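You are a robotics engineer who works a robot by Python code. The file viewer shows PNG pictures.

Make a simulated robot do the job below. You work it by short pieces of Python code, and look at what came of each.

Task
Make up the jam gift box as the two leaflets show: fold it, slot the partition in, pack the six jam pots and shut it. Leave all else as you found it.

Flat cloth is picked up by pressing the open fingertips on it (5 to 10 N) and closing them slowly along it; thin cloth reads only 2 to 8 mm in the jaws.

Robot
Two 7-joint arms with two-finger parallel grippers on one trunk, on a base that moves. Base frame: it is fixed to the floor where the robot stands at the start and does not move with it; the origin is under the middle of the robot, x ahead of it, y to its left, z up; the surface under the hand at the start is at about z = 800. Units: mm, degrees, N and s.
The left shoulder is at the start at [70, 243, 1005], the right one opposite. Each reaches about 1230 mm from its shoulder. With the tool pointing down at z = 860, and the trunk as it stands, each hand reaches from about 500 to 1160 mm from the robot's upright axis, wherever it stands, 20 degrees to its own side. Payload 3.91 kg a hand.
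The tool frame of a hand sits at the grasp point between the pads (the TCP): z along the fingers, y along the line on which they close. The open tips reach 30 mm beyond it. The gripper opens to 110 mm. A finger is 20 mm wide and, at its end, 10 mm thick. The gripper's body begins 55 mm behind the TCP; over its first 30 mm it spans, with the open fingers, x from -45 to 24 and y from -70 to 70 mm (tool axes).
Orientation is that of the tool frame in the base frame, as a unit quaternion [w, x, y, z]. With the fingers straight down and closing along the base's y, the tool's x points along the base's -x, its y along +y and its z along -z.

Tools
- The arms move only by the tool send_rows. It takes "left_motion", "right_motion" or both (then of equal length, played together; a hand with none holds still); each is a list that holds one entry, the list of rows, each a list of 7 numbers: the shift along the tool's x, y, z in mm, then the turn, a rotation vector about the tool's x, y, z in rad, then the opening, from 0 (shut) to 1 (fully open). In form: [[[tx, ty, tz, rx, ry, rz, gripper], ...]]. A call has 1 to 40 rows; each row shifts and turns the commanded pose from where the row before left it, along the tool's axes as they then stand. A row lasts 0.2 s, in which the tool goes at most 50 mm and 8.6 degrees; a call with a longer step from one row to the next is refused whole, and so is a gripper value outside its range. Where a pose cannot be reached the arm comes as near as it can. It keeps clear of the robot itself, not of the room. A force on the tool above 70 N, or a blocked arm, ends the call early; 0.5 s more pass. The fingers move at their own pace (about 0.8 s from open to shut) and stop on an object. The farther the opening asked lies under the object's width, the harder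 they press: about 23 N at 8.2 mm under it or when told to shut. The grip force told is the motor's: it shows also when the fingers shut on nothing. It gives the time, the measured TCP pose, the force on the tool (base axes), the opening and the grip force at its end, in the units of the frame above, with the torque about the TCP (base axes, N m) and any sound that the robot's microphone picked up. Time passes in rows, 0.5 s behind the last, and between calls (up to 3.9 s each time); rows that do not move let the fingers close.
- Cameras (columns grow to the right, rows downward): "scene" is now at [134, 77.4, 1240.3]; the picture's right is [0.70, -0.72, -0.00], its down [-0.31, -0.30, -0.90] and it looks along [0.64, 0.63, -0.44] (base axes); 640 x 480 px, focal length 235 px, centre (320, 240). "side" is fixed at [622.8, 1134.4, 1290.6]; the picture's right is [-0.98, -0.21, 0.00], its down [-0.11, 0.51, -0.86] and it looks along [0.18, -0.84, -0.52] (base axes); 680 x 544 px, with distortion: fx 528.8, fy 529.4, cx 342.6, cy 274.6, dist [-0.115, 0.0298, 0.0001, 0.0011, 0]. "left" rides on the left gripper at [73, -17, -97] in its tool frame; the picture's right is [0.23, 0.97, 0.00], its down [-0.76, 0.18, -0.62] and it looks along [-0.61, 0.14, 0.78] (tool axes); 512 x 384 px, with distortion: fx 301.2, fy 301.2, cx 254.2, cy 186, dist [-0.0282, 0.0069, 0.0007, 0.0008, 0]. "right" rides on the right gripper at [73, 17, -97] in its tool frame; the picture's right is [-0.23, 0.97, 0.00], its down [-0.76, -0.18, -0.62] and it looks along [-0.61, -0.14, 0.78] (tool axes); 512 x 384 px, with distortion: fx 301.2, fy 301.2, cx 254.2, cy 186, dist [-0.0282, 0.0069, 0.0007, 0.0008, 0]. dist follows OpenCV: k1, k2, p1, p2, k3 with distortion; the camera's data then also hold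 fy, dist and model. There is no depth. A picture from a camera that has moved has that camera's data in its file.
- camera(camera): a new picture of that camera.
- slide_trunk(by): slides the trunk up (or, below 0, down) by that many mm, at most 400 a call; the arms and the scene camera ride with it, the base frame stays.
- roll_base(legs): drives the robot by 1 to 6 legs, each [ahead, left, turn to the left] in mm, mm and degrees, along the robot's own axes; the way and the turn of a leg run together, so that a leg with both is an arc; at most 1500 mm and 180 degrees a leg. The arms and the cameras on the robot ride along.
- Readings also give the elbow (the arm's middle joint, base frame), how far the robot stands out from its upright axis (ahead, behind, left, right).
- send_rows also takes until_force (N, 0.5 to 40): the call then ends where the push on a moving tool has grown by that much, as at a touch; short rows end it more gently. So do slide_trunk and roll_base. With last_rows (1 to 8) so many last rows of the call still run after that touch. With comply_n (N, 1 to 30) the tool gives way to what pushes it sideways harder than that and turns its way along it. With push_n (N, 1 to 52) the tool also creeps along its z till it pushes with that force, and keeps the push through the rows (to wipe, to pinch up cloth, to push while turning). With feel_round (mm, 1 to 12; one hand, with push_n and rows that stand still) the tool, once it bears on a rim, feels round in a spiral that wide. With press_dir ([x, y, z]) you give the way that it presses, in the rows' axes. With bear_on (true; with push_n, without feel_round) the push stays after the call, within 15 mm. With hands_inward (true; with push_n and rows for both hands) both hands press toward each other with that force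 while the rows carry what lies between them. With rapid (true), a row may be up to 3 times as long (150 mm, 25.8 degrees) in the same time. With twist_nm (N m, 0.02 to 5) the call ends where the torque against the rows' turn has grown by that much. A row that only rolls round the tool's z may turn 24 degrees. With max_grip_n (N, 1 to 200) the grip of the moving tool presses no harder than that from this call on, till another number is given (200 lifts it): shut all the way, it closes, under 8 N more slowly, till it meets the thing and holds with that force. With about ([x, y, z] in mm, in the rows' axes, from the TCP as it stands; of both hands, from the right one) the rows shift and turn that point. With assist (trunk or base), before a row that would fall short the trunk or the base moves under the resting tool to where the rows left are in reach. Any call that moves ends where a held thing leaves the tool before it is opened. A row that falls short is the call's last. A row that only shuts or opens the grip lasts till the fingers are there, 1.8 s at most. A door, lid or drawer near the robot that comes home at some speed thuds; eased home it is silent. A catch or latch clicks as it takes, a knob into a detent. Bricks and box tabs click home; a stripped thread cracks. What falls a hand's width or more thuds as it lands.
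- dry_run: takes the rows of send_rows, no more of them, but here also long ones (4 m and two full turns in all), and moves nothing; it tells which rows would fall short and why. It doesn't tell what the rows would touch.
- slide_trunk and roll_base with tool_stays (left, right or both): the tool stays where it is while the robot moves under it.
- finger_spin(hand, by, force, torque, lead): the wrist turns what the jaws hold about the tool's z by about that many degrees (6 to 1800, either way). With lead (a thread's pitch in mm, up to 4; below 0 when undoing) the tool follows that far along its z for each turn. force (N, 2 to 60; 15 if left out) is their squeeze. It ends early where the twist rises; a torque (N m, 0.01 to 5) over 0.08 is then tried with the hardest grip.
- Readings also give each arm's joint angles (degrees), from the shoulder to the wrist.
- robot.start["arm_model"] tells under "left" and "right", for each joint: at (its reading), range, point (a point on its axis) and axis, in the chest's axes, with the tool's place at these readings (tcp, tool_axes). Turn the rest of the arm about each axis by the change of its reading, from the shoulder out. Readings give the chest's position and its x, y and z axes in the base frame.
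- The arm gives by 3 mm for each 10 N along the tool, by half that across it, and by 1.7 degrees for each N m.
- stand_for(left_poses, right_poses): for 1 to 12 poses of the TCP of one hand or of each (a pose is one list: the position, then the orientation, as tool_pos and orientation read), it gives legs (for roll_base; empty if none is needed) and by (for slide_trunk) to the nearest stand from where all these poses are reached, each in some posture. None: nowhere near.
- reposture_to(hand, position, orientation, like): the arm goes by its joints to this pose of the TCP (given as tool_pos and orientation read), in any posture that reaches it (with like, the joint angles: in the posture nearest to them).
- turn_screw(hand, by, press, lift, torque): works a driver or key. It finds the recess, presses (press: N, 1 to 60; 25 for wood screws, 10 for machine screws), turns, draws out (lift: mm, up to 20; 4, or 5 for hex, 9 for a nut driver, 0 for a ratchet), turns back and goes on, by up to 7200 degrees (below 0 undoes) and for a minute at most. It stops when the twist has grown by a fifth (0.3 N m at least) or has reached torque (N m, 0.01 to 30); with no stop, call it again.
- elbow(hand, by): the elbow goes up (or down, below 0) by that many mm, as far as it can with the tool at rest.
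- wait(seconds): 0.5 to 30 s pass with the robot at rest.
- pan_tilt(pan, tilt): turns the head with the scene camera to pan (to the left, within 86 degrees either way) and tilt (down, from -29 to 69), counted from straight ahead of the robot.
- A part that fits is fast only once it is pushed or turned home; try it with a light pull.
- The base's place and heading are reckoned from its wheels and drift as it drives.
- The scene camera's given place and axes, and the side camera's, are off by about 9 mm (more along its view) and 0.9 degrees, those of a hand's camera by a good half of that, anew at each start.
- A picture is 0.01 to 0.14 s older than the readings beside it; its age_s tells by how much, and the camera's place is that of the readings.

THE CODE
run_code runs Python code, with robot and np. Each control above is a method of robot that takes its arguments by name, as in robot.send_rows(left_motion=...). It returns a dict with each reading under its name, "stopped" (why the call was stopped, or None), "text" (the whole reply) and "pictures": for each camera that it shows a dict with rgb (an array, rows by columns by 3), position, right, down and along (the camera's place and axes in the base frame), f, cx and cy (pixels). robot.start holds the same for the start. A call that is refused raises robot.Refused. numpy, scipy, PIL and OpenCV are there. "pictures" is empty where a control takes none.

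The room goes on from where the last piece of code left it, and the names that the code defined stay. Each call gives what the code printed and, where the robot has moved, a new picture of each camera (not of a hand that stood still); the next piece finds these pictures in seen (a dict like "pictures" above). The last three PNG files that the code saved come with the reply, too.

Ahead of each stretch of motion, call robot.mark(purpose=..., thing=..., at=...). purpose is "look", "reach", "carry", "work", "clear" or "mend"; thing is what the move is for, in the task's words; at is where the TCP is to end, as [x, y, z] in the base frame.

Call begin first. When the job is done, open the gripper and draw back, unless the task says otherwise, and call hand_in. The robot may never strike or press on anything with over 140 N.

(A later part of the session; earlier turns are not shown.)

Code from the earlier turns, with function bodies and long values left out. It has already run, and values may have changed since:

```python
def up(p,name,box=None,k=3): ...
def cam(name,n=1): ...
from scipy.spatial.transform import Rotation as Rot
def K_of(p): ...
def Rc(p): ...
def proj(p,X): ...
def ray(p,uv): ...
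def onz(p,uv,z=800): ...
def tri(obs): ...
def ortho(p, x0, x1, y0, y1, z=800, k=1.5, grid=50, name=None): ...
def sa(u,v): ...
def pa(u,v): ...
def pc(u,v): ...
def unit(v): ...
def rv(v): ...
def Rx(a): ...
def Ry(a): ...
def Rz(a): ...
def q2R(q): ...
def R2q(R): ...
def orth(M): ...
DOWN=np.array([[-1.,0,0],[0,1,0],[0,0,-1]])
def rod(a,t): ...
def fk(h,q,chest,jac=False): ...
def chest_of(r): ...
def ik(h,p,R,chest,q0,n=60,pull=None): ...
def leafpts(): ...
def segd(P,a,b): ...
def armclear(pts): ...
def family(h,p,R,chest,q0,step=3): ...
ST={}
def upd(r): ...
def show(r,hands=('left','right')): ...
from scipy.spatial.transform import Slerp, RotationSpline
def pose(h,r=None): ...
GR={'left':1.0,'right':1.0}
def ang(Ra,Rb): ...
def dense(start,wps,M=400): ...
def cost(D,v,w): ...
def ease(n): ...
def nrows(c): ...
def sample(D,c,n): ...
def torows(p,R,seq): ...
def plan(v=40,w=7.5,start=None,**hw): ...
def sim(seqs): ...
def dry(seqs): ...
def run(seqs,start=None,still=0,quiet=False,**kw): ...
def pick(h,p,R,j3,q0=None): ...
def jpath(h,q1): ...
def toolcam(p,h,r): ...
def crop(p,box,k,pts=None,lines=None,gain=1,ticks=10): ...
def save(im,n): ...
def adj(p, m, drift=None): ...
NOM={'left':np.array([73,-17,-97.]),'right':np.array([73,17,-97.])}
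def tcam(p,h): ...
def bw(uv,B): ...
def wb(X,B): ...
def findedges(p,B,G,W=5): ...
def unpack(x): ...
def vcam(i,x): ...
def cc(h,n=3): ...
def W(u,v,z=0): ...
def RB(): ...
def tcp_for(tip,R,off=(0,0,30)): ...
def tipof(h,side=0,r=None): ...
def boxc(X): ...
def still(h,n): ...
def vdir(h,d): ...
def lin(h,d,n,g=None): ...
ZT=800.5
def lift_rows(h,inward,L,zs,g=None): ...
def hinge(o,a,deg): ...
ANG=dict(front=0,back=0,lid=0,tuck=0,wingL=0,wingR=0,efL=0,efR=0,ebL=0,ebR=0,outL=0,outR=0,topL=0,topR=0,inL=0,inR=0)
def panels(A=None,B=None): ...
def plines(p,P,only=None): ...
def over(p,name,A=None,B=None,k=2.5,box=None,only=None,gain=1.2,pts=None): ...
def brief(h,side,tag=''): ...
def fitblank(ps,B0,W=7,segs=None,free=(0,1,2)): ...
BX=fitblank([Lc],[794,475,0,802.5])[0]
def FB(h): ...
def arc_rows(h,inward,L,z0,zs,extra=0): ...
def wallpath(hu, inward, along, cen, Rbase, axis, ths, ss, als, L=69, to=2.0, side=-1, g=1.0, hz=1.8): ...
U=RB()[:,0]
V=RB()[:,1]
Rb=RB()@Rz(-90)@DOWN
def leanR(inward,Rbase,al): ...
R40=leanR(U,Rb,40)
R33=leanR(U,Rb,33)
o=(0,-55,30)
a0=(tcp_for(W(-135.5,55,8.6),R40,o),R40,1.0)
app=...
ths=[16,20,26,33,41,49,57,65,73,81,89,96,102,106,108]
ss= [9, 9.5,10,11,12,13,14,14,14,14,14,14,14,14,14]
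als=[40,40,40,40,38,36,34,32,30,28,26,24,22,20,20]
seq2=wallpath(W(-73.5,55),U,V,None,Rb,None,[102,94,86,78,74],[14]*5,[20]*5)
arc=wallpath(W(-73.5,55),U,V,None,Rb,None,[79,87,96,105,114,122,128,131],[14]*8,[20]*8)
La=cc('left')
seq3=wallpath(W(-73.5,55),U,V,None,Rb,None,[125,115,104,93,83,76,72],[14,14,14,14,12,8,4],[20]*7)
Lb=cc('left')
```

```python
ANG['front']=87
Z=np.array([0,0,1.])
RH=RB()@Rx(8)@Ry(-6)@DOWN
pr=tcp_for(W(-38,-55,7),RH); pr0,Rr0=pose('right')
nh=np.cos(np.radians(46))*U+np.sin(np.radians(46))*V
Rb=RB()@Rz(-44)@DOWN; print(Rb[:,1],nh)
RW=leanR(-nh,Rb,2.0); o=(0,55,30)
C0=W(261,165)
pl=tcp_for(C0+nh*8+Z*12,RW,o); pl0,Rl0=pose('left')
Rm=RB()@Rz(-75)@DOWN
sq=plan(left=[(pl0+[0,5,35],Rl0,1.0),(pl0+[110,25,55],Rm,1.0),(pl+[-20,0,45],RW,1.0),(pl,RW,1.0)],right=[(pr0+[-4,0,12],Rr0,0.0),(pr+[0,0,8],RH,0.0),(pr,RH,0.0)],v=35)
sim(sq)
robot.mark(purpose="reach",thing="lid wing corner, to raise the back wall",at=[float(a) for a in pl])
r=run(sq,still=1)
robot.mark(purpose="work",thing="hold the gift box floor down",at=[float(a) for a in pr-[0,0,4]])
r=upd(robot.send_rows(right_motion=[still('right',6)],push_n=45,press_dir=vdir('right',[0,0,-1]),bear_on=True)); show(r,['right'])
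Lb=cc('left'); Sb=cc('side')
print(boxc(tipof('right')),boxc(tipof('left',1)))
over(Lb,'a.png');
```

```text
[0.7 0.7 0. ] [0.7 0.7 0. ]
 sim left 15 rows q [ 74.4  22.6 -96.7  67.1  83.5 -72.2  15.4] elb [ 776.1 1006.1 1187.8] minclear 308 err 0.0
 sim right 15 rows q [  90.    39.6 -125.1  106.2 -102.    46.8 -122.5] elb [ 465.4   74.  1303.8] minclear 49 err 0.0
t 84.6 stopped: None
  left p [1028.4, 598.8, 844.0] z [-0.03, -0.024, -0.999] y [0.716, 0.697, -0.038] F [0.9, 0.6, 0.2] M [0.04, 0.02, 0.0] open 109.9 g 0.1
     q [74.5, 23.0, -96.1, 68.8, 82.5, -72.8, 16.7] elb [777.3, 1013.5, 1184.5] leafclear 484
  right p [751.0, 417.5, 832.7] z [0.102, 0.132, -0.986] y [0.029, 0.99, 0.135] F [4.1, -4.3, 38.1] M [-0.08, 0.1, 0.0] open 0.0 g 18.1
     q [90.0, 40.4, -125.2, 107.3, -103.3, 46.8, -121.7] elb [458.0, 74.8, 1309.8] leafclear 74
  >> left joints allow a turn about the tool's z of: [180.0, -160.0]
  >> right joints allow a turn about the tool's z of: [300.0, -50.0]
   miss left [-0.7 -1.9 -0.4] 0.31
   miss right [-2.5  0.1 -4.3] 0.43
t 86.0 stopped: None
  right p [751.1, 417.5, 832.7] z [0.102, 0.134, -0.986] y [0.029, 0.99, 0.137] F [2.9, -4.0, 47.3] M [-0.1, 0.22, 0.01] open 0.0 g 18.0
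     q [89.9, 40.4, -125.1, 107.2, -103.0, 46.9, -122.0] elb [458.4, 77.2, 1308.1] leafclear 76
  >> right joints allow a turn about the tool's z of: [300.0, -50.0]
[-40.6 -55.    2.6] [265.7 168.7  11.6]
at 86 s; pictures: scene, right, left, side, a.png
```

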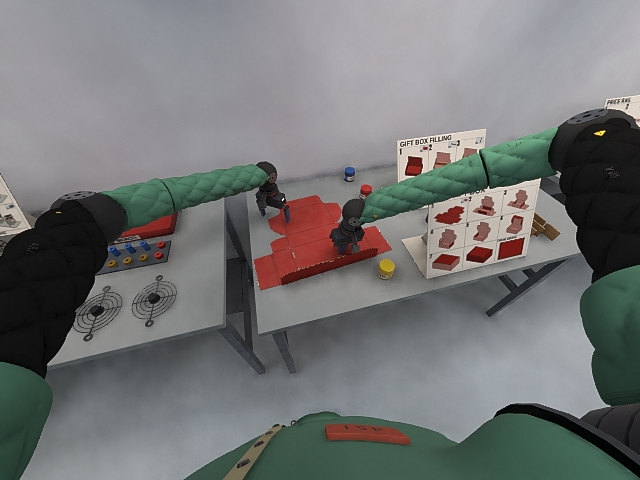

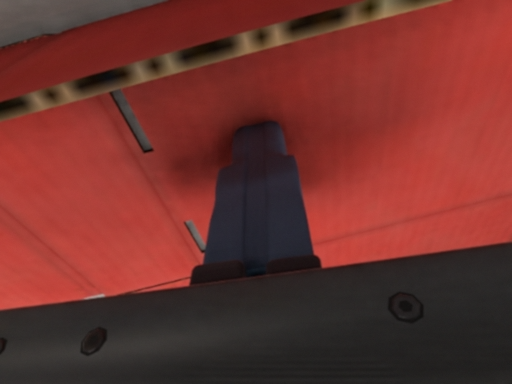

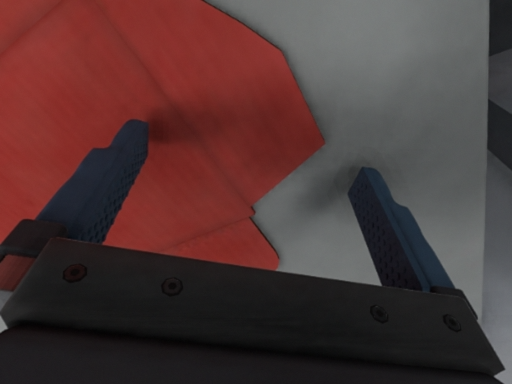

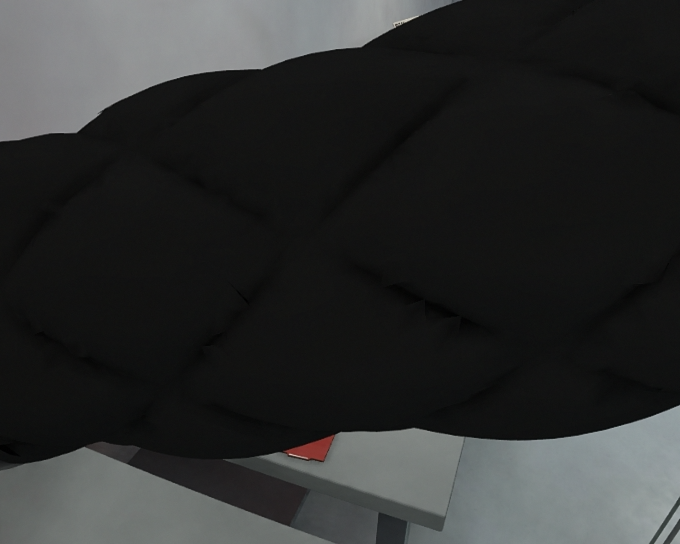

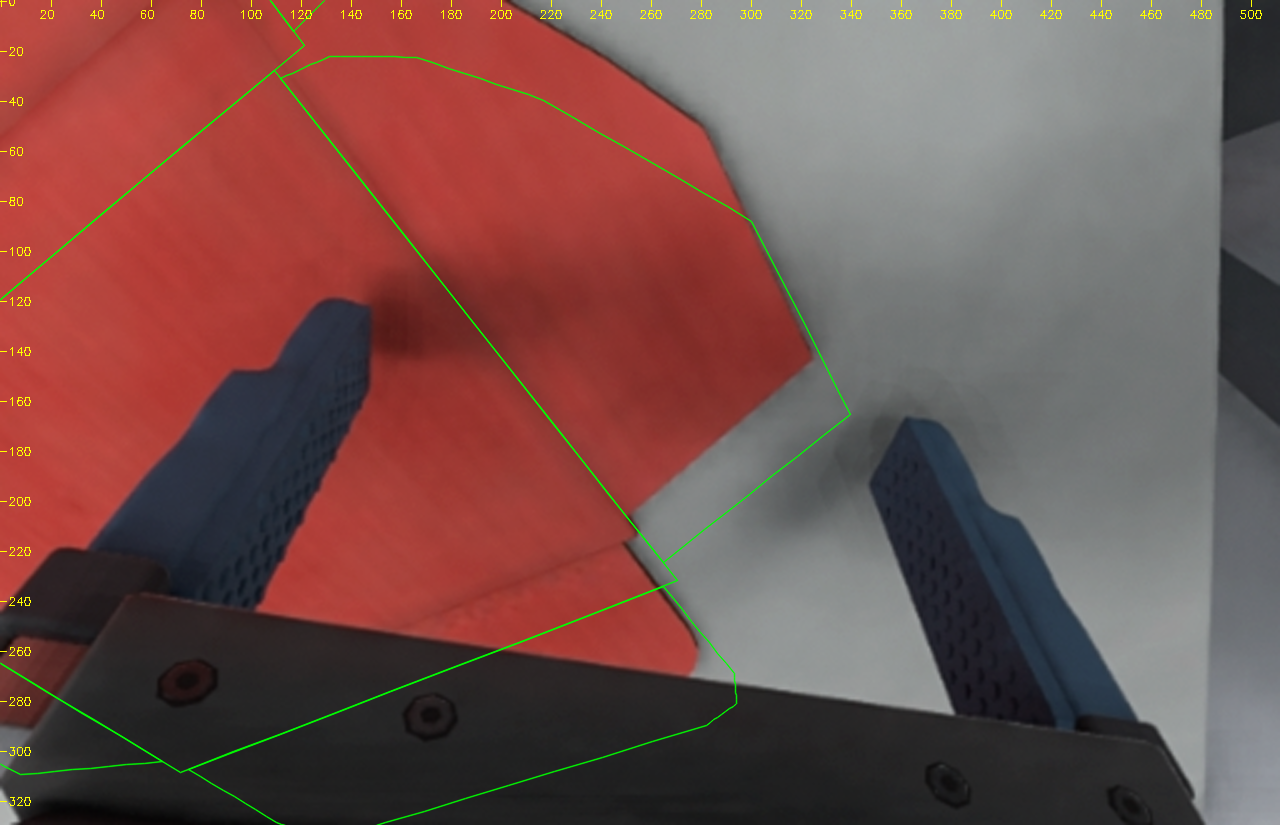

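```python
Rb_=cc('right')
B0=[779,477,-1.7,802]
b1=fitblank([Lb],B0,segs=('ul','uk','vl','vw','vt')); b2=fitblank([Rb_],[779,477,-1.7,801],segs=('a','b','ul')); b3=fitblank([Lb,Rb_],B0,segs=('a','b','ul','uk','vl','vw','vt'))
print(b1,b2,b3)
BX[:3]=b3[0][:3]; U=RB()[:,0]; V=RB()[:,1]
Cw=onz(Lb,(325,143),ZT+2)[0]; print('corner',Cw,boxc(Cw)); print('holder',boxc(tipof('right')),'tip',boxc(tipof('left',1)))
save(np.vstack([over(Lb,None,k=2),over(Rb_,None,k=2)]),'a.png')
```

```text
(array([774. , 482.2,  -3.2, 802. ]), 26, np.float64(0.434525520266252)) (array([775.8, 481.5,  -3.4, 801. ]), 17, np.float64(0.12987488406061917)) (array([774.3, 482.1,  -3.2, 802. ]), 44, np.float64(0.45827040041848616))
corner [1044.2  631.9  802.5] [261.2 164.4   2. ]
holder [-16.8 -61.6   2.6] tip [283.5 170.1  11.6]
at 86 s; pictures: a.png
```

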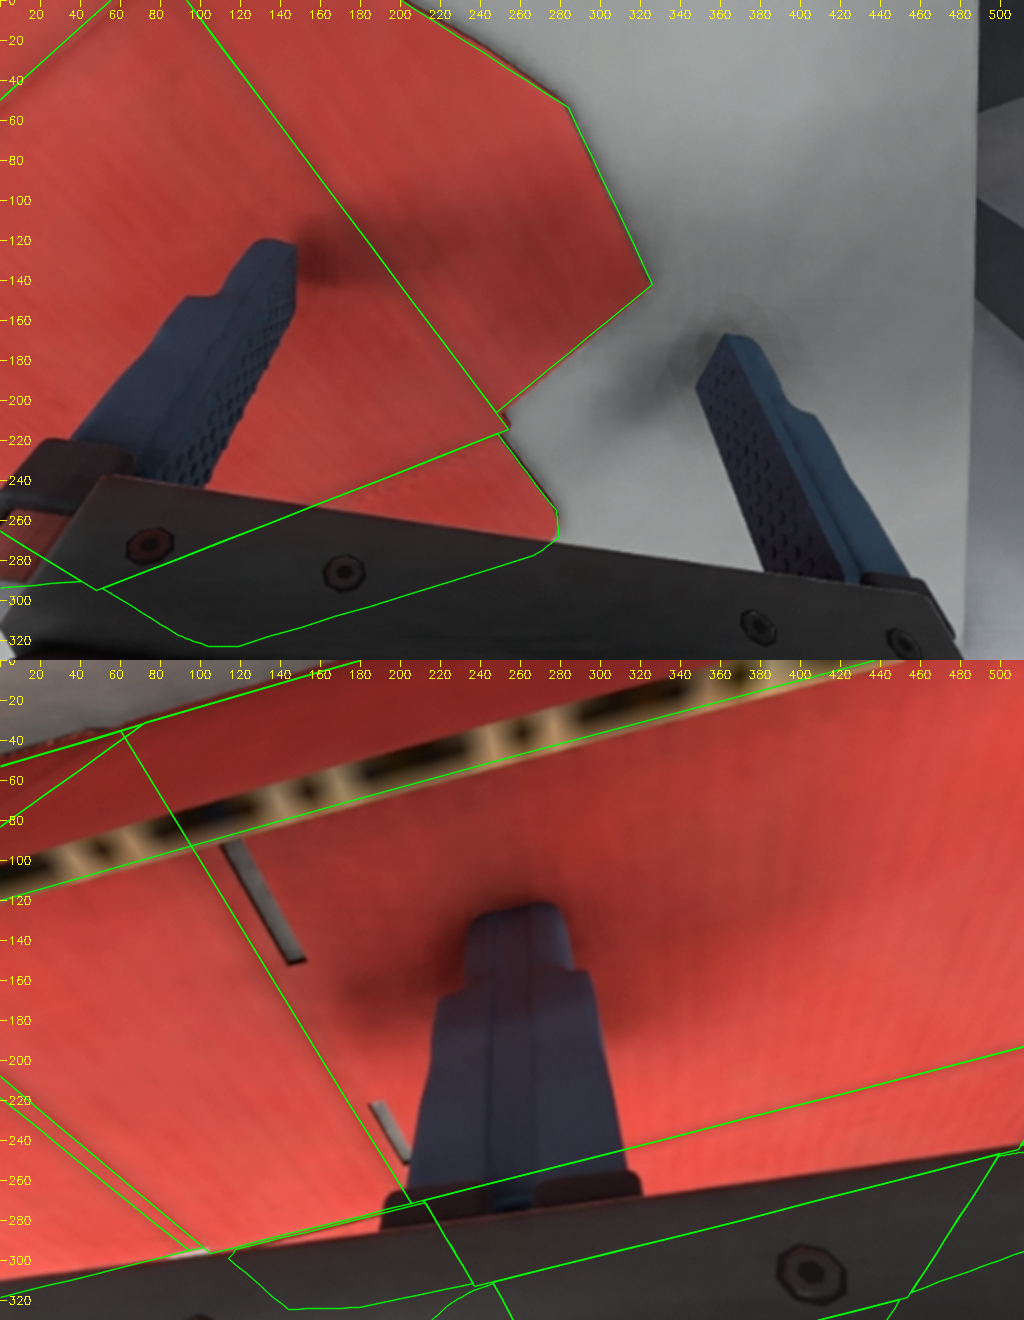

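```python
TH=3.0
def about_tip(h,R1,n,off=(0,0,30)):
    p,R=pose(h); tip=p+R@np.array(off); S=Slerp([0,1],Rot.from_matrix([R,R1]))(ease(n)).as_matrix()
    return torows(p,R,[(tip-Q@np.array(off),Q,GR[h]) for Q in S])
RH=RB()@Rx(8)@Ry(-12)@DOWN
robot.mark(purpose="work",thing="hold the gift box floor down",at=[748,417,832])
r=upd(robot.send_rows(right_motion=[about_tip('right',RH,3)+still('right',1)],push_n=45,press_dir=vdir('right',[0,0,-1]),bear_on=True)); print(boxc(tipof('right')),ST['right_ft_force'])
nh=np.cos(np.radians(46))*U+np.sin(np.radians(46))*V
Rb=RB()@Rz(-44)@DOWN; RW=leanR(-nh,Rb,2.1); o=(0,55,30)
C0=W(261.2,164.5)
pl=tcp_for(C0+nh*6+Z*4,RW,o)
robot.mark(purpose="reach",thing="lid wing corner",at=[float(a) for a in pl-[0,0,4]])
r=run(plan(left=[(pl+nh*3+Z*4,RW,1.0),(pl,RW,1.0)],v=10),quiet=True)
r=upd(robot.send_rows(left_motion=[lin('left',[0,0,-8],8)],until_force=3)); brief('left',1,'down')
r=upd(robot.send_rows(left_motion=[lin('left',-nh*12,12)],until_force=3)); brief('left',1,'edge')
def FN(h,n): 
    F=np.array(ST[h+'_ft_force']); return np.array([F@n,F@np.cross(Z,n),F[2]])
r=upd(robot.send_rows(left_motion=[lin('left',-nh*2.2,1)+still('left',3)])); brief('left',1,'preload'); print(FN('left',nh))
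Lb=cc('left'); over(Lb,'a.png',k=4,box=(200,60,440,260));
```

```text
[-16.  -61.4   4. ] [1.4, -7.0, 46.4]
down tip [264.4 170.6  -0.6] F [ 0.2  0.4 -0.3] M [0.0, -0.01, -0.01] | other F [ 1.  -5.4 46.5] [748.3, 418.0, 833.4] | stopped in row 6 (left ha
edge tip [260.  165.1   0.6] F [-0.5  0.7  0. ] M [-0.01, 0.03, 0.02] | other F [ 2.8 -5.7 46.5] [748.3, 418.1, 833.5] | stopped in row 10 (left h
preload tip [259.7 164.6   0.6] F [ 4.6  2.3 -0.2] M [0.06, -0.14, -0.12] | other F [ 2.3 -6.1 44.8] [748.3, 418.1, 833.4] | 
[ 4.8 -1.7 -0.2]
at 93 s; pictures: scene, right, left, side, a.png
```

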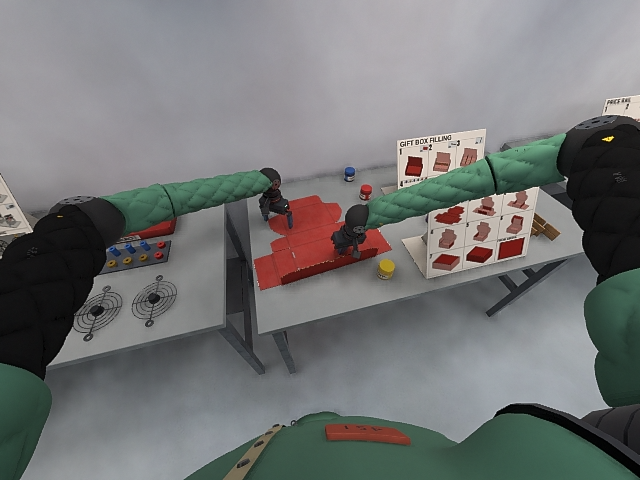

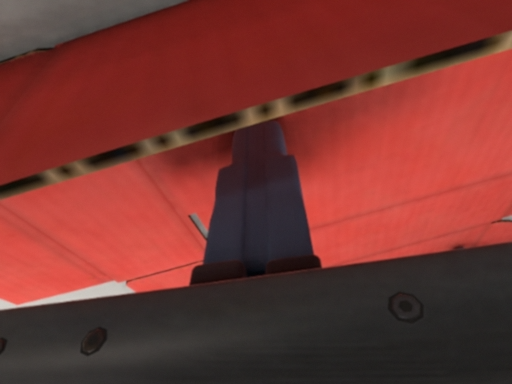

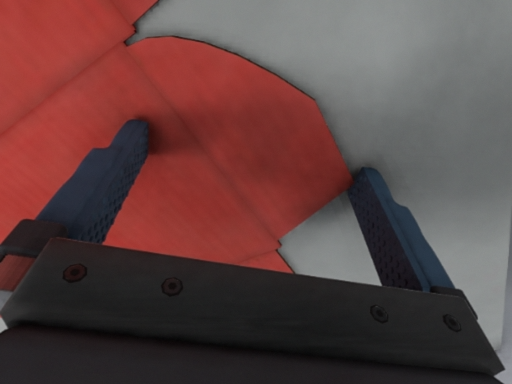

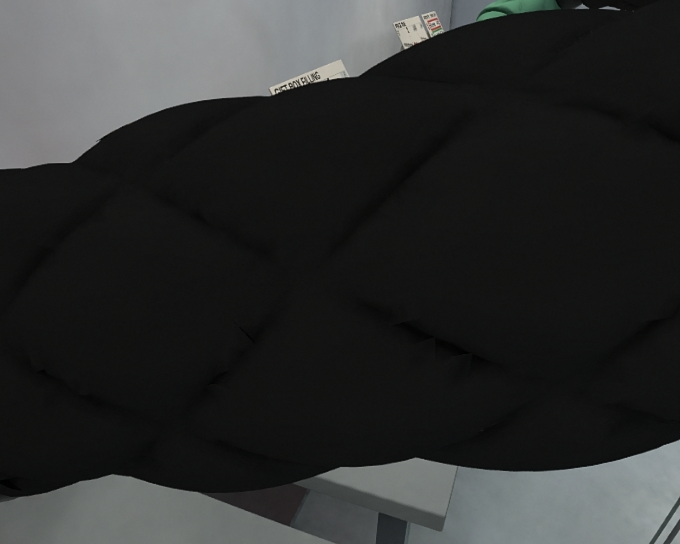

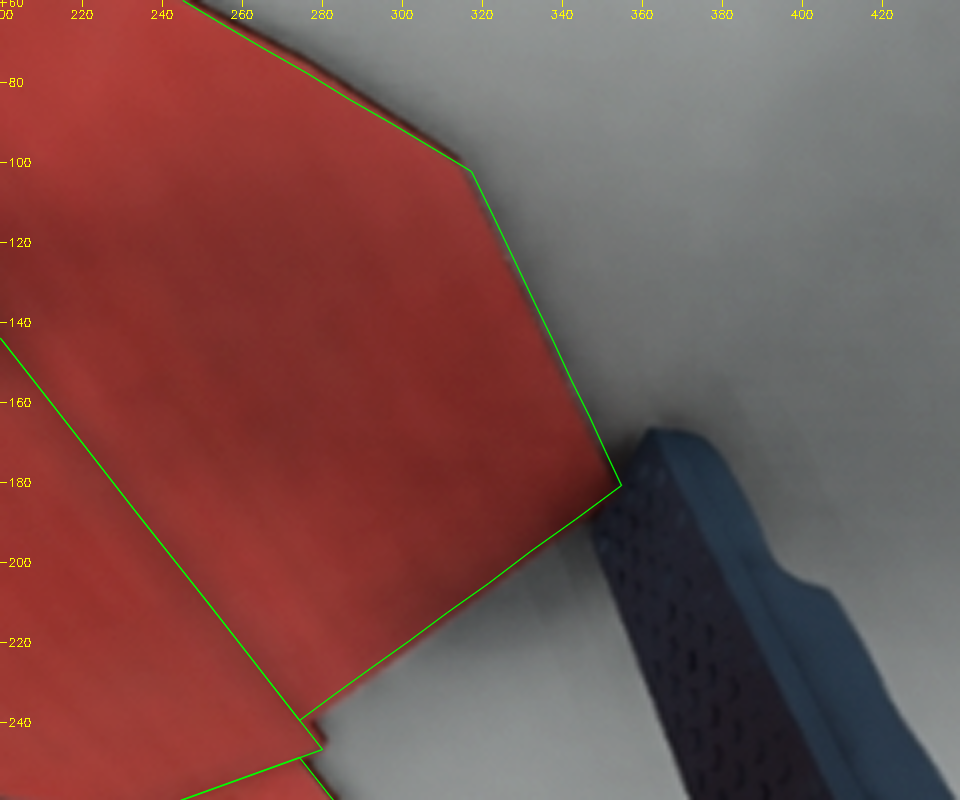

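```python
def Rback(a): return rv(-V*np.radians(a))
def corner(psi):
    f=min(psi/24.4,1); Rr=186.7-1.2*f*f; v=164.5-1.3*f*f
    return W(74.5+Rr*np.cos(np.radians(psi)),v,0.4+Rr*np.sin(np.radians(psi)))
def handR(psi):
    lidang=psi+2*min(psi/24.4,1)
    return Rback(lidang)@leanR(-nh,Rb,2.1+min(psi*0.85,43))
def cpose(psi,off=np.zeros(3)): R=handR(psi); return (tcp_for(corner(psi)+off,R,o),R,1.0)
psis=[0.6,1.6,3,5,7.5,10,13,16,20,24,28,32,37,42,47,52,58,64,70,76,82,88,94,99,103,106]
full={'left':[cpose(a) for a in psis]}; sim(full); dry(full)
def FC(psi):
    F=np.array(ST['left_ft_force']); Rk=Rback(psi); return np.array([F@(Rk@nh),F@(Rk@np.cross(Z,nh)),F@(Rk@Z)])
robot.mark(purpose="work",thing="raise the back wall and lid",at=[float(a) for a in cpose(106)[0]])
tn=np.cross(Z,nh)
OFF=-nh*1.0-tn*0.6
r=run({'left':[cpose(a,OFF) for a in [0,0.6,1.6,3,5]]},start={'left':cpose(0)[:2]},still=3,quiet=True); print(boxc(tipof('left',1)),FC(5)); cur=cpose(5,OFF)
```

```text
sim left 26 rows q [ 51.8  45.3 -92.4 127.1 -26.6 -64.1  45.5] elb [ 657.6 1230.  1078.9] minclear 481 err 0.0
every row is in reach
[259.5 163.7  17.3] [ 6.6 -0.4 -0.7]
at 95 s; pictures: scene, left, side
```

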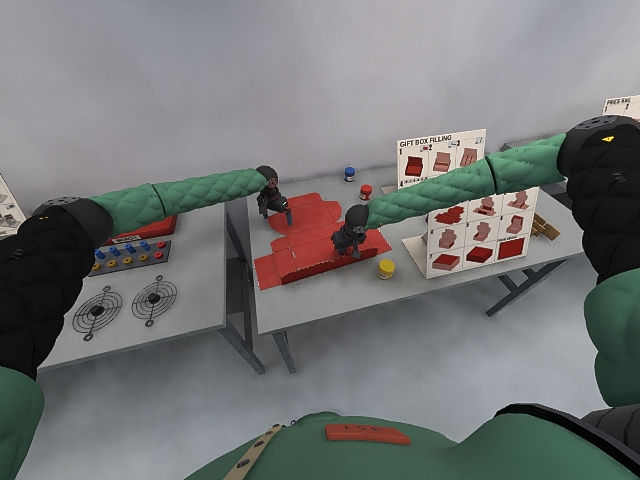

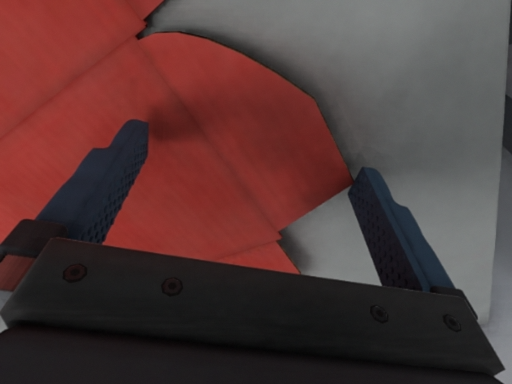

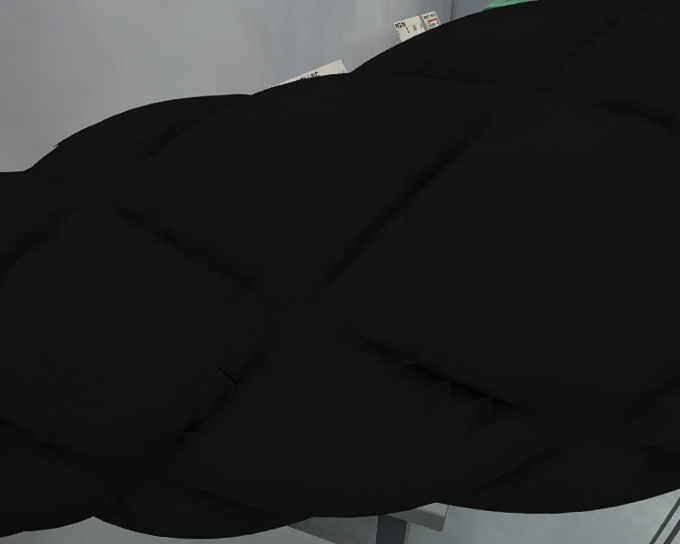

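```python
def chunk(ps,prev):
    global OFF,cur
    F=FC(prev); O0=OFF.copy(); OFF=OFF+nh*np.clip((F[0]-6.8)*0.35,-1.2,1.2)+tn*np.clip(F[1]*0.25,-0.8,0.8)
    sq=[cpose(a,Rback(a)@(O0+(OFF-O0)*min(1,(i+1)/2))) for i,a in enumerate(ps)]
    run({'left':sq},start={'left':cur[:2]},still=2,quiet=True); cur=sq[-1]
    print(ps[-1],boxc(tipof('left',1)),boxc(corner(ps[-1])),FC(ps[-1]),'off',OFF@nh,OFF@tn)
    return FC(ps[-1])[0]>2.5
prev=5
for ps in ([7,9.5,12,14],[16,19,22,24],[26,29,32,35,37]):
    ok=chunk(ps,prev); prev=ps[-1]
    if not ok: break
```

```text
14 [251.8 160.6  45.9] [255.3 164.1  45.5] [ 0.2  1.2 -0.1] off -1.0569058769979158 -0.7060825928450736
at 97 s; pictures: scene, left, side
```

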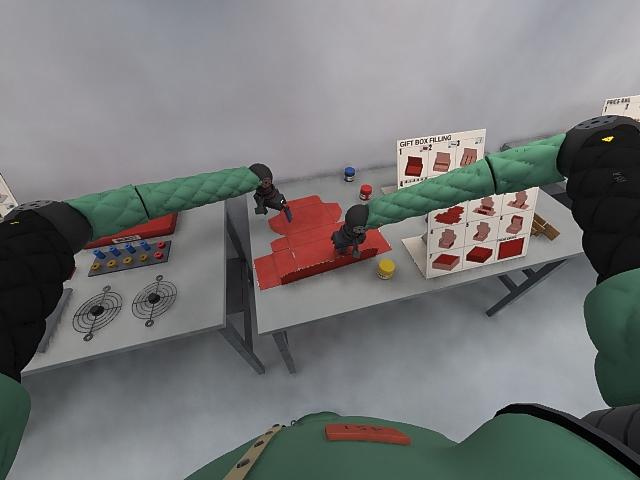

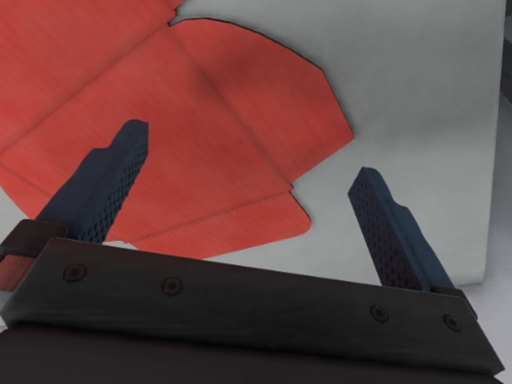

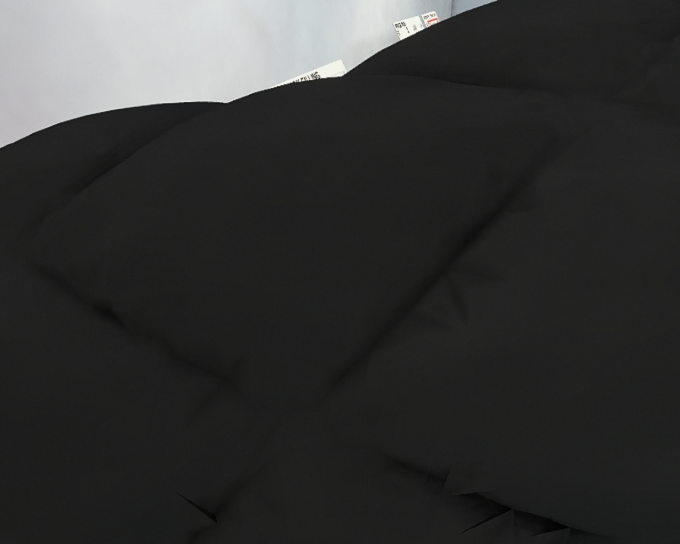

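```python
# gripper point model (tool frame)
def boxpts(x0,x1,y0,y1,z0,z1,st=9):
    g=lambda a,b:np.linspace(a,b,max(2,int(abs(b-a)/st)+2))
    P=np.array([[x,y,z] for x in g(x0,x1) for y in g(y0,y1) for z in g(z0,z1)])
    m=(np.isclose(P[:,0],x0)|np.isclose(P[:,0],x1)|np.isclose(P[:,1],y0)|np.isclose(P[:,1],y1)|np.isclose(P[:,2],z0)|np.isclose(P[:,2],z1)); return P[m]
def sph(c,r,n=150):
    i=np.arange(n)+.5; a=np.arccos(1-2*i/n); b=np.pi*(1+5**.5)*i; return np.array(c)+r*np.c_[np.cos(b)*np.sin(a),np.sin(b)*np.sin(a),np.cos(a)]
BODY={h:np.vstack([boxpts(-24,24,-68,68,-72,-55),boxpts(-26,26,-58,58,-105,-72),boxpts(-45,-24,-30,30,-105,-70),boxpts(-33,33,-33,33,-150,-105),sph([0,0,-190],52),sph(NOM[h]+[6,0,-8],21,60),np.linspace([30,0,-130],NOM[h],6)]) for h in NOM}
def fingers(g):
    w=55*g; return np.vstack([boxpts(-10,10,sg*w,sg*(w+10),10,30,6) for sg in(1,-1)]+[boxpts(-12,12,sg*w,sg*(w+15),-55,10,6) for sg in(1,-1)])
def polydist(P,poly):
    n=unit(np.cross(poly[1]-poly[0],poly[2]-poly[0])+np.cross(poly[2]-poly[0],poly[-1]-poly[0])); a=unit(poly[1]-poly[0]); b=np.cross(n,a)
    q=np.c_[(P-poly[0])@a,(P-poly[0])@b]; c=np.c_[(poly-poly[0])@a,(poly-poly[0])@b]; h=(P-poly[0])@n
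    d=np.full(len(P),1e9); ins=np.zeros(len(P),bool)
    for s0,s1 in zip(c,np.roll(c,-1,0)):
        e=s1-s0; t=np.clip((q-s0)@e/(e@e),0,1); d=np.minimum(d,np.linalg.norm(q-s0-t[:,None]*e,axis=1))
        if abs(e[1])>1e-9: ins^=((s0[1]>q[:,1])!=(s1[1]>q[:,1]))&(q[:,0]<s0[0]+(q[:,1]-s0[1])*e[0]/e[1])
    d[ins]=0; return np.hypot(d,h)-TH/2
from scipy.spatial import cKDTree
def clear(h,ps,A=None,other=None,skip=(),fing=False,B=None):
    p,R,g=ps; Pb=BODY[h]@R.T+p; Pf=fingers(g)@R.T+p; P=panels(A,B)
    d={n:polydist(Pb,pl).min() for n,pl in P.items()}; k=min(d,key=d.get)
    df={n:polydist(Pf,pl).min() for n,pl in P.items() if n not in skip}; kf=min(df,key=df.get)
    o='right' if h=='left' else 'left'; po,Ro,go=other or (*pose(o),GR[o])
    dh=cKDTree(np.vstack([BODY[o],fingers(go)])@Ro.T+po).query(np.vstack([Pb,Pf]))[0].min()
    return f"body {k} {d[k]:.0f} | fing {kf} {df[kf]:.0f} | table {Pb[:,2].min()-ZT:.0f}/{Pf[:,2].min()-ZT:.1f} | hand {dh:.0f}"
def earpinch(th,ph,g=0.0,r_=46,d=15,pitch=35,slide=0):
    # left back ear: wall angle th, ear angle ph; jaws centred on the ear (slide: TCP shifted to the inner side)
    Rw=Rback(th); e=Rw@U; nw=Rw@Z; l=np.cos(np.radians(ph))*V+np.sin(np.radians(ph))*nw; ne=-np.sin(np.radians(ph))*V+np.cos(np.radians(ph))*nw
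    tip=W(74.5,112.5,1.5)+e*r_+l*d+ne*slide; c,s_=np.cos(np.radians(pitch)),np.sin(np.radians(pitch))
    z=-c*l-s_*e; x=-s_*l+c*e; R=np.c_[x,np.cross(z,x),z]
    return (tip-30*z,R,g)
TP=[(0,62),(8,62),(16,60),(24,56),(32,51),(40,45),(48,38),(56,30),(64,22),(72,14),(80,7),(88,2),(96,0),(104,0),(112,0),(120,0),(126,0),(130,0)]
seq=[earpinch(*a) for a in TP]
for a,ps in list(zip(TP,seq))[::2]+[(TP[-1],seq[-1])]:
    print(a,clear('left',ps,dict(back=a[0],ebL=a[1],lid=min(0,103-a[0])),skip=('ebL',)))
Rb=RB()@Rz(-180)@DOWN; RW=leanR(-V,Rb,2.1); o=(0,-55,30); print(RW[:,1])
pl=tcp_for(W(100,190,10),RW,o); p0,R0_=pose('left')
app=plan(left=[((p0+pl)/2+[0,0,25],RB()@Rz(-115)@DOWN,1.0),(pl+[0,0,20],RW,1.0),(pl,RW,1.0)])['left']
mid=plan(left=[seq[0]],start={'left':(pl,RW)})['left']
q=np.array(ST['left_joint angles'])
for i,ps in enumerate(app+mid+seq):
    q,e,pts=ik('left',ps[0],ps[1],chest_of(ST),q)
    if i%4==0 or i==len(app+mid+seq)-1: print(i,q,round(e,1),pts[3])
```

```text
(0, 62) body ebL 35 | fing back 8 | table 32/5.0 | hand 188
(16, 60) body ebL 35 | fing back 8 | table 59/19.3 | hand 169
(32, 51) body wingL 31 | fing back 8 | table 70/29.9 | hand 159
(48, 38) body wingL 19 | fing back 8 | table 62/32.9 | hand 165
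(64, 22) body wingL 11 | fing back 8 | table 58/34.8 | hand 164
(80, 7) body wingL 8 | fing back 8 | table 64/37.4 | hand 158
(96, 0) body wingL 10 | fing back 8 | table 64/38.1 | hand 153
(112, 0) body wingL 7 | fing back 8 | table 46/32.8 | hand 149
(126, 0) body wingL 19 | fing back 8 | table 22/26.2 | hand 149
(130, 0) body inL 12 | fing back 8 | table 15/24.0 | hand 149
[-0.1 -1.   0. ]
0 [ 73.5  29.3 -93.5  81.4  76.7 -65.3  19. ] 0.0 [ 767.8 1070.5 1190.6]
4 [ 75.2  29.1 -95.5  82.6  79.6 -68.2  -3.7] 0.0 [ 771.5 1067.5 1202.6]
8 [ 77.2  28.5 -98.5  84.4  80.9 -71.8 -29.9] 0.0 [ 776.  1060.6 1216.5]
12 [  78.6   28.8 -101.2   88.    80.2  -72.5  -55.2] 0.0 [ 777.8 1063.  1227.2]
16 [  79.    30.  -103.2   92.4   79.4  -70.3  -81. ] 0.0 [ 776.1 1074.9 1230.5]
20 [  78.3   29.8 -105.1   92.5   78.8  -67.6 -102.1] 0.0 [ 774.8 1073.9 1222.9]
24 [  75.1   30.4 -101.4   87.3   89.4  -65.9 -114.3] 0.0 [ 768.2 1080.3 1200.2]
28 [  67.8   28.3  -91.4   71.7  114.9  -74.9 -141.5] 0.0 [ 754.  1065.3 1144.4]
32 [  67.9   29.7  -90.8   74.4  113.4  -71.9 -143.7] 0.0 [ 752.3 1078.1 1147.2]
36 [  66.3   40.   -90.8   94.4   92.8  -45.3 -150.9] 0.0 [ 724.7 1172.1 1155.2]
40 [  93.9   42.4 -128.3  105.8   87.1   -7.6 -172. ] 82.2 [ 748.9 1189.  1337.2]
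44 [  82.2   42.5 -121.5  104.2   47.6   -0.  -171.3] 0.0 [ 742.9 1189.9 1255.7]
48 [  53.    48.2  -89.8  109.4    7.7  -14.7 -172. ] 0.0 [ 652.6 1252.9 1098.4]
at 97 s; pictures: none, as the robot has not moved
```

```python
def ikj3(h,p,R,ch,q0,j3):
    q=np.array(q0,float)
    for it in range(80):
        pp,RR,pts,J=fk(h,q,ch,True); e=np.r_[p-pp,Rot.from_matrix(R@RR.T).as_rotvec()*300,np.radians(j3-q[2])*300]
        if np.linalg.norm(e)<0.05: break
        Ja=np.vstack([J,[0,0,300,0,0,0,0]]); dq=np.degrees(np.linalg.solve(Ja.T@Ja+10*np.eye(7),Ja.T@e)); q+=dq*min(1,12/np.abs(dq).max())
    return q,np.linalg.norm(e),pts
for j3 in (-135,-65,-45):
    print('j3',j3); q=np.array([68,28,-91,72,115,-75,-141.])
    for a,ps in zip(TP,seq):
        q,e,pts=ikj3('left',ps[0],ps[1],chest_of(ST),q,j3)
        if a[0]%16==0 or a[0]==130: print('  ',a,q,round(e,1),pts[3])
```

```text
j3 -135
   (0, 62) [  89.1   18.5 -135.    67.9  161.2  -62.6 -165.6] 0.0 [ 795.2  973.3 1297. ]
   (16, 60) [  93.9   22.6 -135.    80.6  149.7  -44.4 -162.9] 0.0 [ 794.4 1011.5 1339.8]
   (32, 51) [  95.8   27.3 -135.    90.8  140.   -26.9 -167.2] 0.0 [ 788.4 1056.  1355.4]
   (48, 38) [  95.2   31.5 -135.    97.   140.5  -12.7 -187. ] 0.0 [ 780.7 1095.1 1348.7]
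   (64, 22) [  93.4   34.3 -135.    98.6  189.4   -8.9 -258.8] 0.0 [ 774.3 1120.3 1332.6]
   (80, 7) [  92.2   35.3 -135.    98.5  207.7  -13.2 -299.7] 0.0 [ 771.4 1129.6 1323.1]
   (96, 0) [  91.9   36.3 -135.   101.6  231.8   -9.7 -341.5] 0.0 [ 768.6 1138.1 1320.4]
   (112, 0) [  90.4   37.4 -135.   106.4  298.7  -14.  -423.1] 0.0 [ 764.9 1148.  1308.5]
   (130, 0) [  87.    37.6 -135.   109.4  310.4  -28.  -452.4] 0.0 [ 762.1 1150.8 1282.3]
j3 -65
   (0, 62) [  53.6   24.5  -65.    67.9  100.4  -90.5 -141.5] 0.0 [ 707.2 1047.2 1043.3]
   (16, 60) [  52.3   29.5  -65.    80.6   89.9  -80.4 -140.3] 0.0 [ 698.1 1094.3 1046. ]
   (32, 51) [  49.8   34.7  -65.    90.8   82.5  -67.5 -146.3] 0.0 [ 679.7 1144.  1044.3]
   (48, 38) [  46.8   39.   -65.    96.9   79.5  -54.1 -160.6] 0.0 [ 657.5 1185.2 1040.6]
   (64, 22) [  44.3   41.6  -65.    98.6   85.2  -44.  -186.4] 0.0 [ 640.4 1210.3 1037.3]
   (80, 7) [  43.2   42.5  -65.    98.5   92.8  -40.7 -214.5] 0.0 [ 633.1 1219.3 1035.4]
   (96, 0) [  41.7   43.5  -65.   101.6   86.9  -36.8 -226.5] 0.0 [ 623.3 1229.9 1032.2]
   (112, 0) [  38.3   44.8  -65.   106.4   68.1  -28.9 -224. ] 0.0 [ 603.4 1244.7 1021.8]
   (130, 0) [  33.7   45.2  -65.   109.4   40.7  -21.1 -216.1] 0.0 [ 578.4 1254.5 1003.9]
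j3 -45
   (0, 62) [  44.3   18.5  -45.    67.9   84.4 -101.8 -141. ] 0.0 [ 662.7 1010.6  976.5]
   (16, 60) [  41.4   22.6  -45.    80.6   75.6  -93.2 -142. ] 0.0 [ 646.9 1053.1  966.4]
   (32, 51) [  37.6   27.3  -45.    90.8   70.8  -80.9 -149.6] 0.0 [ 623.8 1102.3  957.2]
   (48, 38) [  33.8   31.5  -45.    96.9   70.2  -67.6 -164.8] 0.0 [ 598.9 1146.1  951.8]
   (64, 22) [  31.2   34.3  -45.    98.6   76.3  -57.4 -189.2] 0.0 [ 581.1 1174.3  950.3]
   (80, 7) [  30.1   35.3  -45.    98.5   82.7  -54.  -215.2] 0.0 [ 573.8 1184.7  950. ]
   (96, 0) [  28.2   36.3  -45.   101.6   78.5  -50.2 -229. ] 0.0 [ 561.2 1195.9  946.2]
   (112, 0) [  24.3   37.4  -45.   106.4   66.3  -41.7 -233.3] 0.0 [ 534.9 1211.9  936. ]
   (130, 0) [  19.4   37.6  -45.   109.4   51.7  -31.5 -238.4] 0.0 [ 501.7 1222.8  921. ]
at 97 s; pictures: none, as the robot has not moved
```

```python
def earpinch(th,ph,g=0.0,r_=46,d=15,pitch=35,slide=0):
    Rw=Rback(th); e=Rw@U; nw=Rw@Z; l=np.cos(np.radians(ph))*V+np.sin(np.radians(ph))*nw; ne=-np.sin(np.radians(ph))*V+np.cos(np.radians(ph))*nw
    tip=W(74.5,112.5,1.5)+e*r_+l*d+ne*slide; c,s_=np.cos(np.radians(pitch)),np.sin(np.radians(pitch))
    z=-c*l-s_*e; x=s_*l-c*e; R=np.c_[x,np.cross(z,x),z]
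    return (tip-30*z,R,g)
seq=[earpinch(*a) for a in TP]
for a,ps in list(zip(TP,seq))[::2]+[(TP[-1],seq[-1])]:
    print(a,clear('left',ps,dict(back=a[0],ebL=a[1],lid=min(0,103-a[0])),skip=('ebL',)))
Rb=RB()@DOWN; RW=leanR(-V,Rb,2.1); o=(0,55,30); print(RW[:,1])
pl=tcp_for(W(100,190,10),RW,o); p0,R0_=pose('left')
app=plan(left=[(pl+[30,0,25],RB()@Rz(-10)@DOWN,1.0),(pl,RW,1.0)])['left']
mid=plan(left=[seq[0]],start={'left':(pl,RW)})['left']
q=np.array(ST['left_joint angles'])
for i,ps in enumerate(app+mid+seq):
    q,e,pts=ik('left',ps[0],ps[1],chest_of(ST),q)
    if i%3==0 or i==len(app+mid+seq)-1: print(i,q,round(e,1),pts[3])
for j3 in (-70,):
    print('j3',j3); q=np.array([68,28,-91,72,115,-75,39.])
    for a,ps in zip(TP,seq):
        q,e,pts=ikj3('left',ps[0],ps[1],chest_of(ST),q,j3)
        if a[0]%16==0 or a[0]==130: print('  ',a,q,round(e,1),pts[3])
```

```text
(0, 62) body ebL 35 | fing back 8 | table 32/5.0 | hand 188
(16, 60) body ebL 35 | fing back 8 | table 59/19.3 | hand 169
(32, 51) body ebL 35 | fing back 8 | table 70/29.9 | hand 159
(48, 38) body wingL 28 | fing back 8 | table 62/32.9 | hand 165
(64, 22) body wingL 21 | fing back 8 | table 58/34.8 | hand 164
(80, 7) body wingL 18 | fing back 8 | table 45/37.4 | hand 158
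(96, 0) body wingL 18 | fing back 8 | table 37/38.1 | hand 153
(112, 0) body wingL 17 | fing back 8 | table 29/32.8 | hand 149
(126, 0) body wingL 17 | fing back 8 | table 19/26.2 | hand 149
(130, 0) body inL 12 | fing back 8 | table 15/24.0 | hand 149
[ 0.1  1.  -0. ]
0 [ 73.4  29.4 -93.4  81.7  76.2 -65.6  22.7] 0.0 [ 767.5 1071.1 1189.9]
3 [ 73.5  29.8 -94.1  84.9  74.9 -70.4  40.4] 0.0 [ 766.8 1074.9 1190.4]
6 [ 72.5  29.7 -94.5  88.9  74.9 -76.6  63.5] 0.0 [ 764.6 1074.6 1182.3]
9 [ 69.8  30.7 -94.1  91.9  72.4 -74.3  75.7] 0.0 [ 755.7 1086.2 1162. ]
12 [ 67.8  31.1 -90.5  87.3  82.9 -72.7  65.2] 0.0 [ 750.1 1090.5 1149.1]
15 [ 63.5  29.1 -83.5  75.3 103.2 -77.2  44.9] 0.0 [ 740.2 1076.1 1116.1]
18 [ 61.4  26.7 -80.2  67.9 111.8 -82.8  36.3] 0.0 [ 736.  1056.7 1098.2]
21 [ 62.4  32.1 -81.6  80.6 101.  -70.7  38.7] 0.0 [ 732.5 1104.6 1115. ]
24 [ 58.8  39.6 -80.2  94.4  87.4 -51.6  29.1] 0.0 [ 703.7 1174.8 1109.1]
27 [ 52.4  43.7 -76.5  98.6  90.3 -37.1  -6. ] 0.0 [ 668.7 1216.6 1085.1]
30 [ 48.2  44.4 -72.8  99.4  96.2 -34.9 -43.9] 0.0 [ 649.8 1227.8 1066.3]
33 [ 46.   46.8 -75.2 106.4  67.4 -23.2 -38.7] 0.0 [ 632.6 1249.2 1063. ]
36 [ 35.3  45.7 -67.1 109.4  38.8 -20.2 -33.3] 0.0 [ 585.3 1255.7 1012.1]
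j3 -70
   (0, 62) [ 56.1  25.5 -70.   67.9 104.2 -87.9  37.9] 0.0 [ 717.2 1051.9 1061.2]
   (16, 60) [ 55.3  30.5 -70.   80.6  93.2 -77.4  39.6] 0.0 [ 709.2 1099.4 1066.7]
   (32, 51) [ 53.1  35.8 -70.   90.8  85.3 -64.4  34.1] 0.0 [ 691.6 1148.9 1066.3]
   (48, 38) [ 50.2  40.1 -70.   97.   81.7 -51.1  20. ] 0.0 [ 670.  1189.6 1062.5]
   (64, 22) [ 47.8  42.7 -70.   98.6  87.4 -40.9  -6.1] 0.0 [ 653.2 1214.1 1058.3]
   (80, 7) [ 46.7  43.6 -70.   98.5  95.4 -37.7 -34.8] 0.0 [ 645.9 1222.9 1055.9]
   (96, 0) [ 45.3  44.6 -70.  101.6  88.9 -33.7 -46.3] 0.0 [ 636.7 1233.2 1052.7]
   (112, 0) [ 42.   45.9 -70.  106.4  67.9 -26.1 -41.5] 0.0 [ 618.1 1247.7 1042.1]
   (130, 0) [ 37.6  46.3 -70.  109.4  36.  -19.1 -29.1] 0.0 [ 594.8 1257.  1023.5]
at 97 s; pictures: none, as the robot has not moved
```

```python
def set_edge(h,side,n,P,tag=''):
    r=upd(robot.send_rows(**{h+'_motion':[lin(h,[0,0,-9],8)]},until_force=3)); brief(h,side,'down')
    r=upd(robot.send_rows(**{h+'_motion':[lin(h,-n*13,11)]},until_force=3)); brief(h,side,'edge')
    r=upd(robot.send_rows(**{h+'_motion':[lin(h,-n*P*0.36,2)+still(h,3)]})); F=FN(h,n); print('  preload',F)
    for i in range(2):
        if F[0]>P-1.2 and abs(F[1])<0.2*P: break
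        d=-n*np.clip((P-F[0])*0.4,-1.5,2.5)+np.cross(Z,n)*np.clip(F[1]*0.28,-1,1)
        r=upd(robot.send_rows(**{h+'_motion':[lin(h,d,1)+still(h,3)]})); F=FN(h,n); print('  preload',F)
    return F
pl=tcp_for(W(100,189,4),RW,o)
robot.mark(purpose="reach",thing="left back ear",at=[float(a) for a in pl-[0,0,4]])
r=run(plan(left=[(pl+[40,3,28],RB()@Rz(-10)@DOWN,1.0),(pl+[0,0,8],RW,1.0),(pl,RW,1.0)],v=35),quiet=True)
F=set_edge('left',1,V,7)
robot.mark(purpose="work",thing="lift the left back ear",at=[float(a) for a in pl+[0,-22,40]])
z0=0
for zs in ([1,2.5,4.5,7,10,13,16],[19,22,25,28,31,34,37,40,43,45]):
    r=upd(robot.send_rows(left_motion=[arc_rows('left',-V,70.5,z0,zs)+still('left',2)])); z0=zs[-1]; brief('left',1,'arc')
    if np.linalg.norm(FB('left'))<1.8: break
over(cc('left'),'a.png',dict(ebL=39));
```

```text
down tip [100.5 188.6   0.3] F [-0.7 -0.7 -0.8] M [0.01, 0.02, -0.02] | other F [ 1.9 -5.5 45.8] [748.2, 418.2, 833.4] | stopped in row 7 (left ha
edge tip [ 99.5 183.3   0.9] F [ 0.4  1.4 -0.5] M [0.0, 0.03, 0.01] | other F [ 1.8 -6.5 45.6] [748.2, 418.2, 833.5] | stopped in row 8 (left ha
  preload [5.9 0.4 0.5]
arc tip [ 99.9 178.5  17.3] F [ 1.2  0.1 -0.4] M [0.04, -0.02, 0.0] | other F [ 2.8 -5.7 45.7] [748.2, 418.2, 833.4] |
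at 106 s; pictures: scene, left, side, a.png
```

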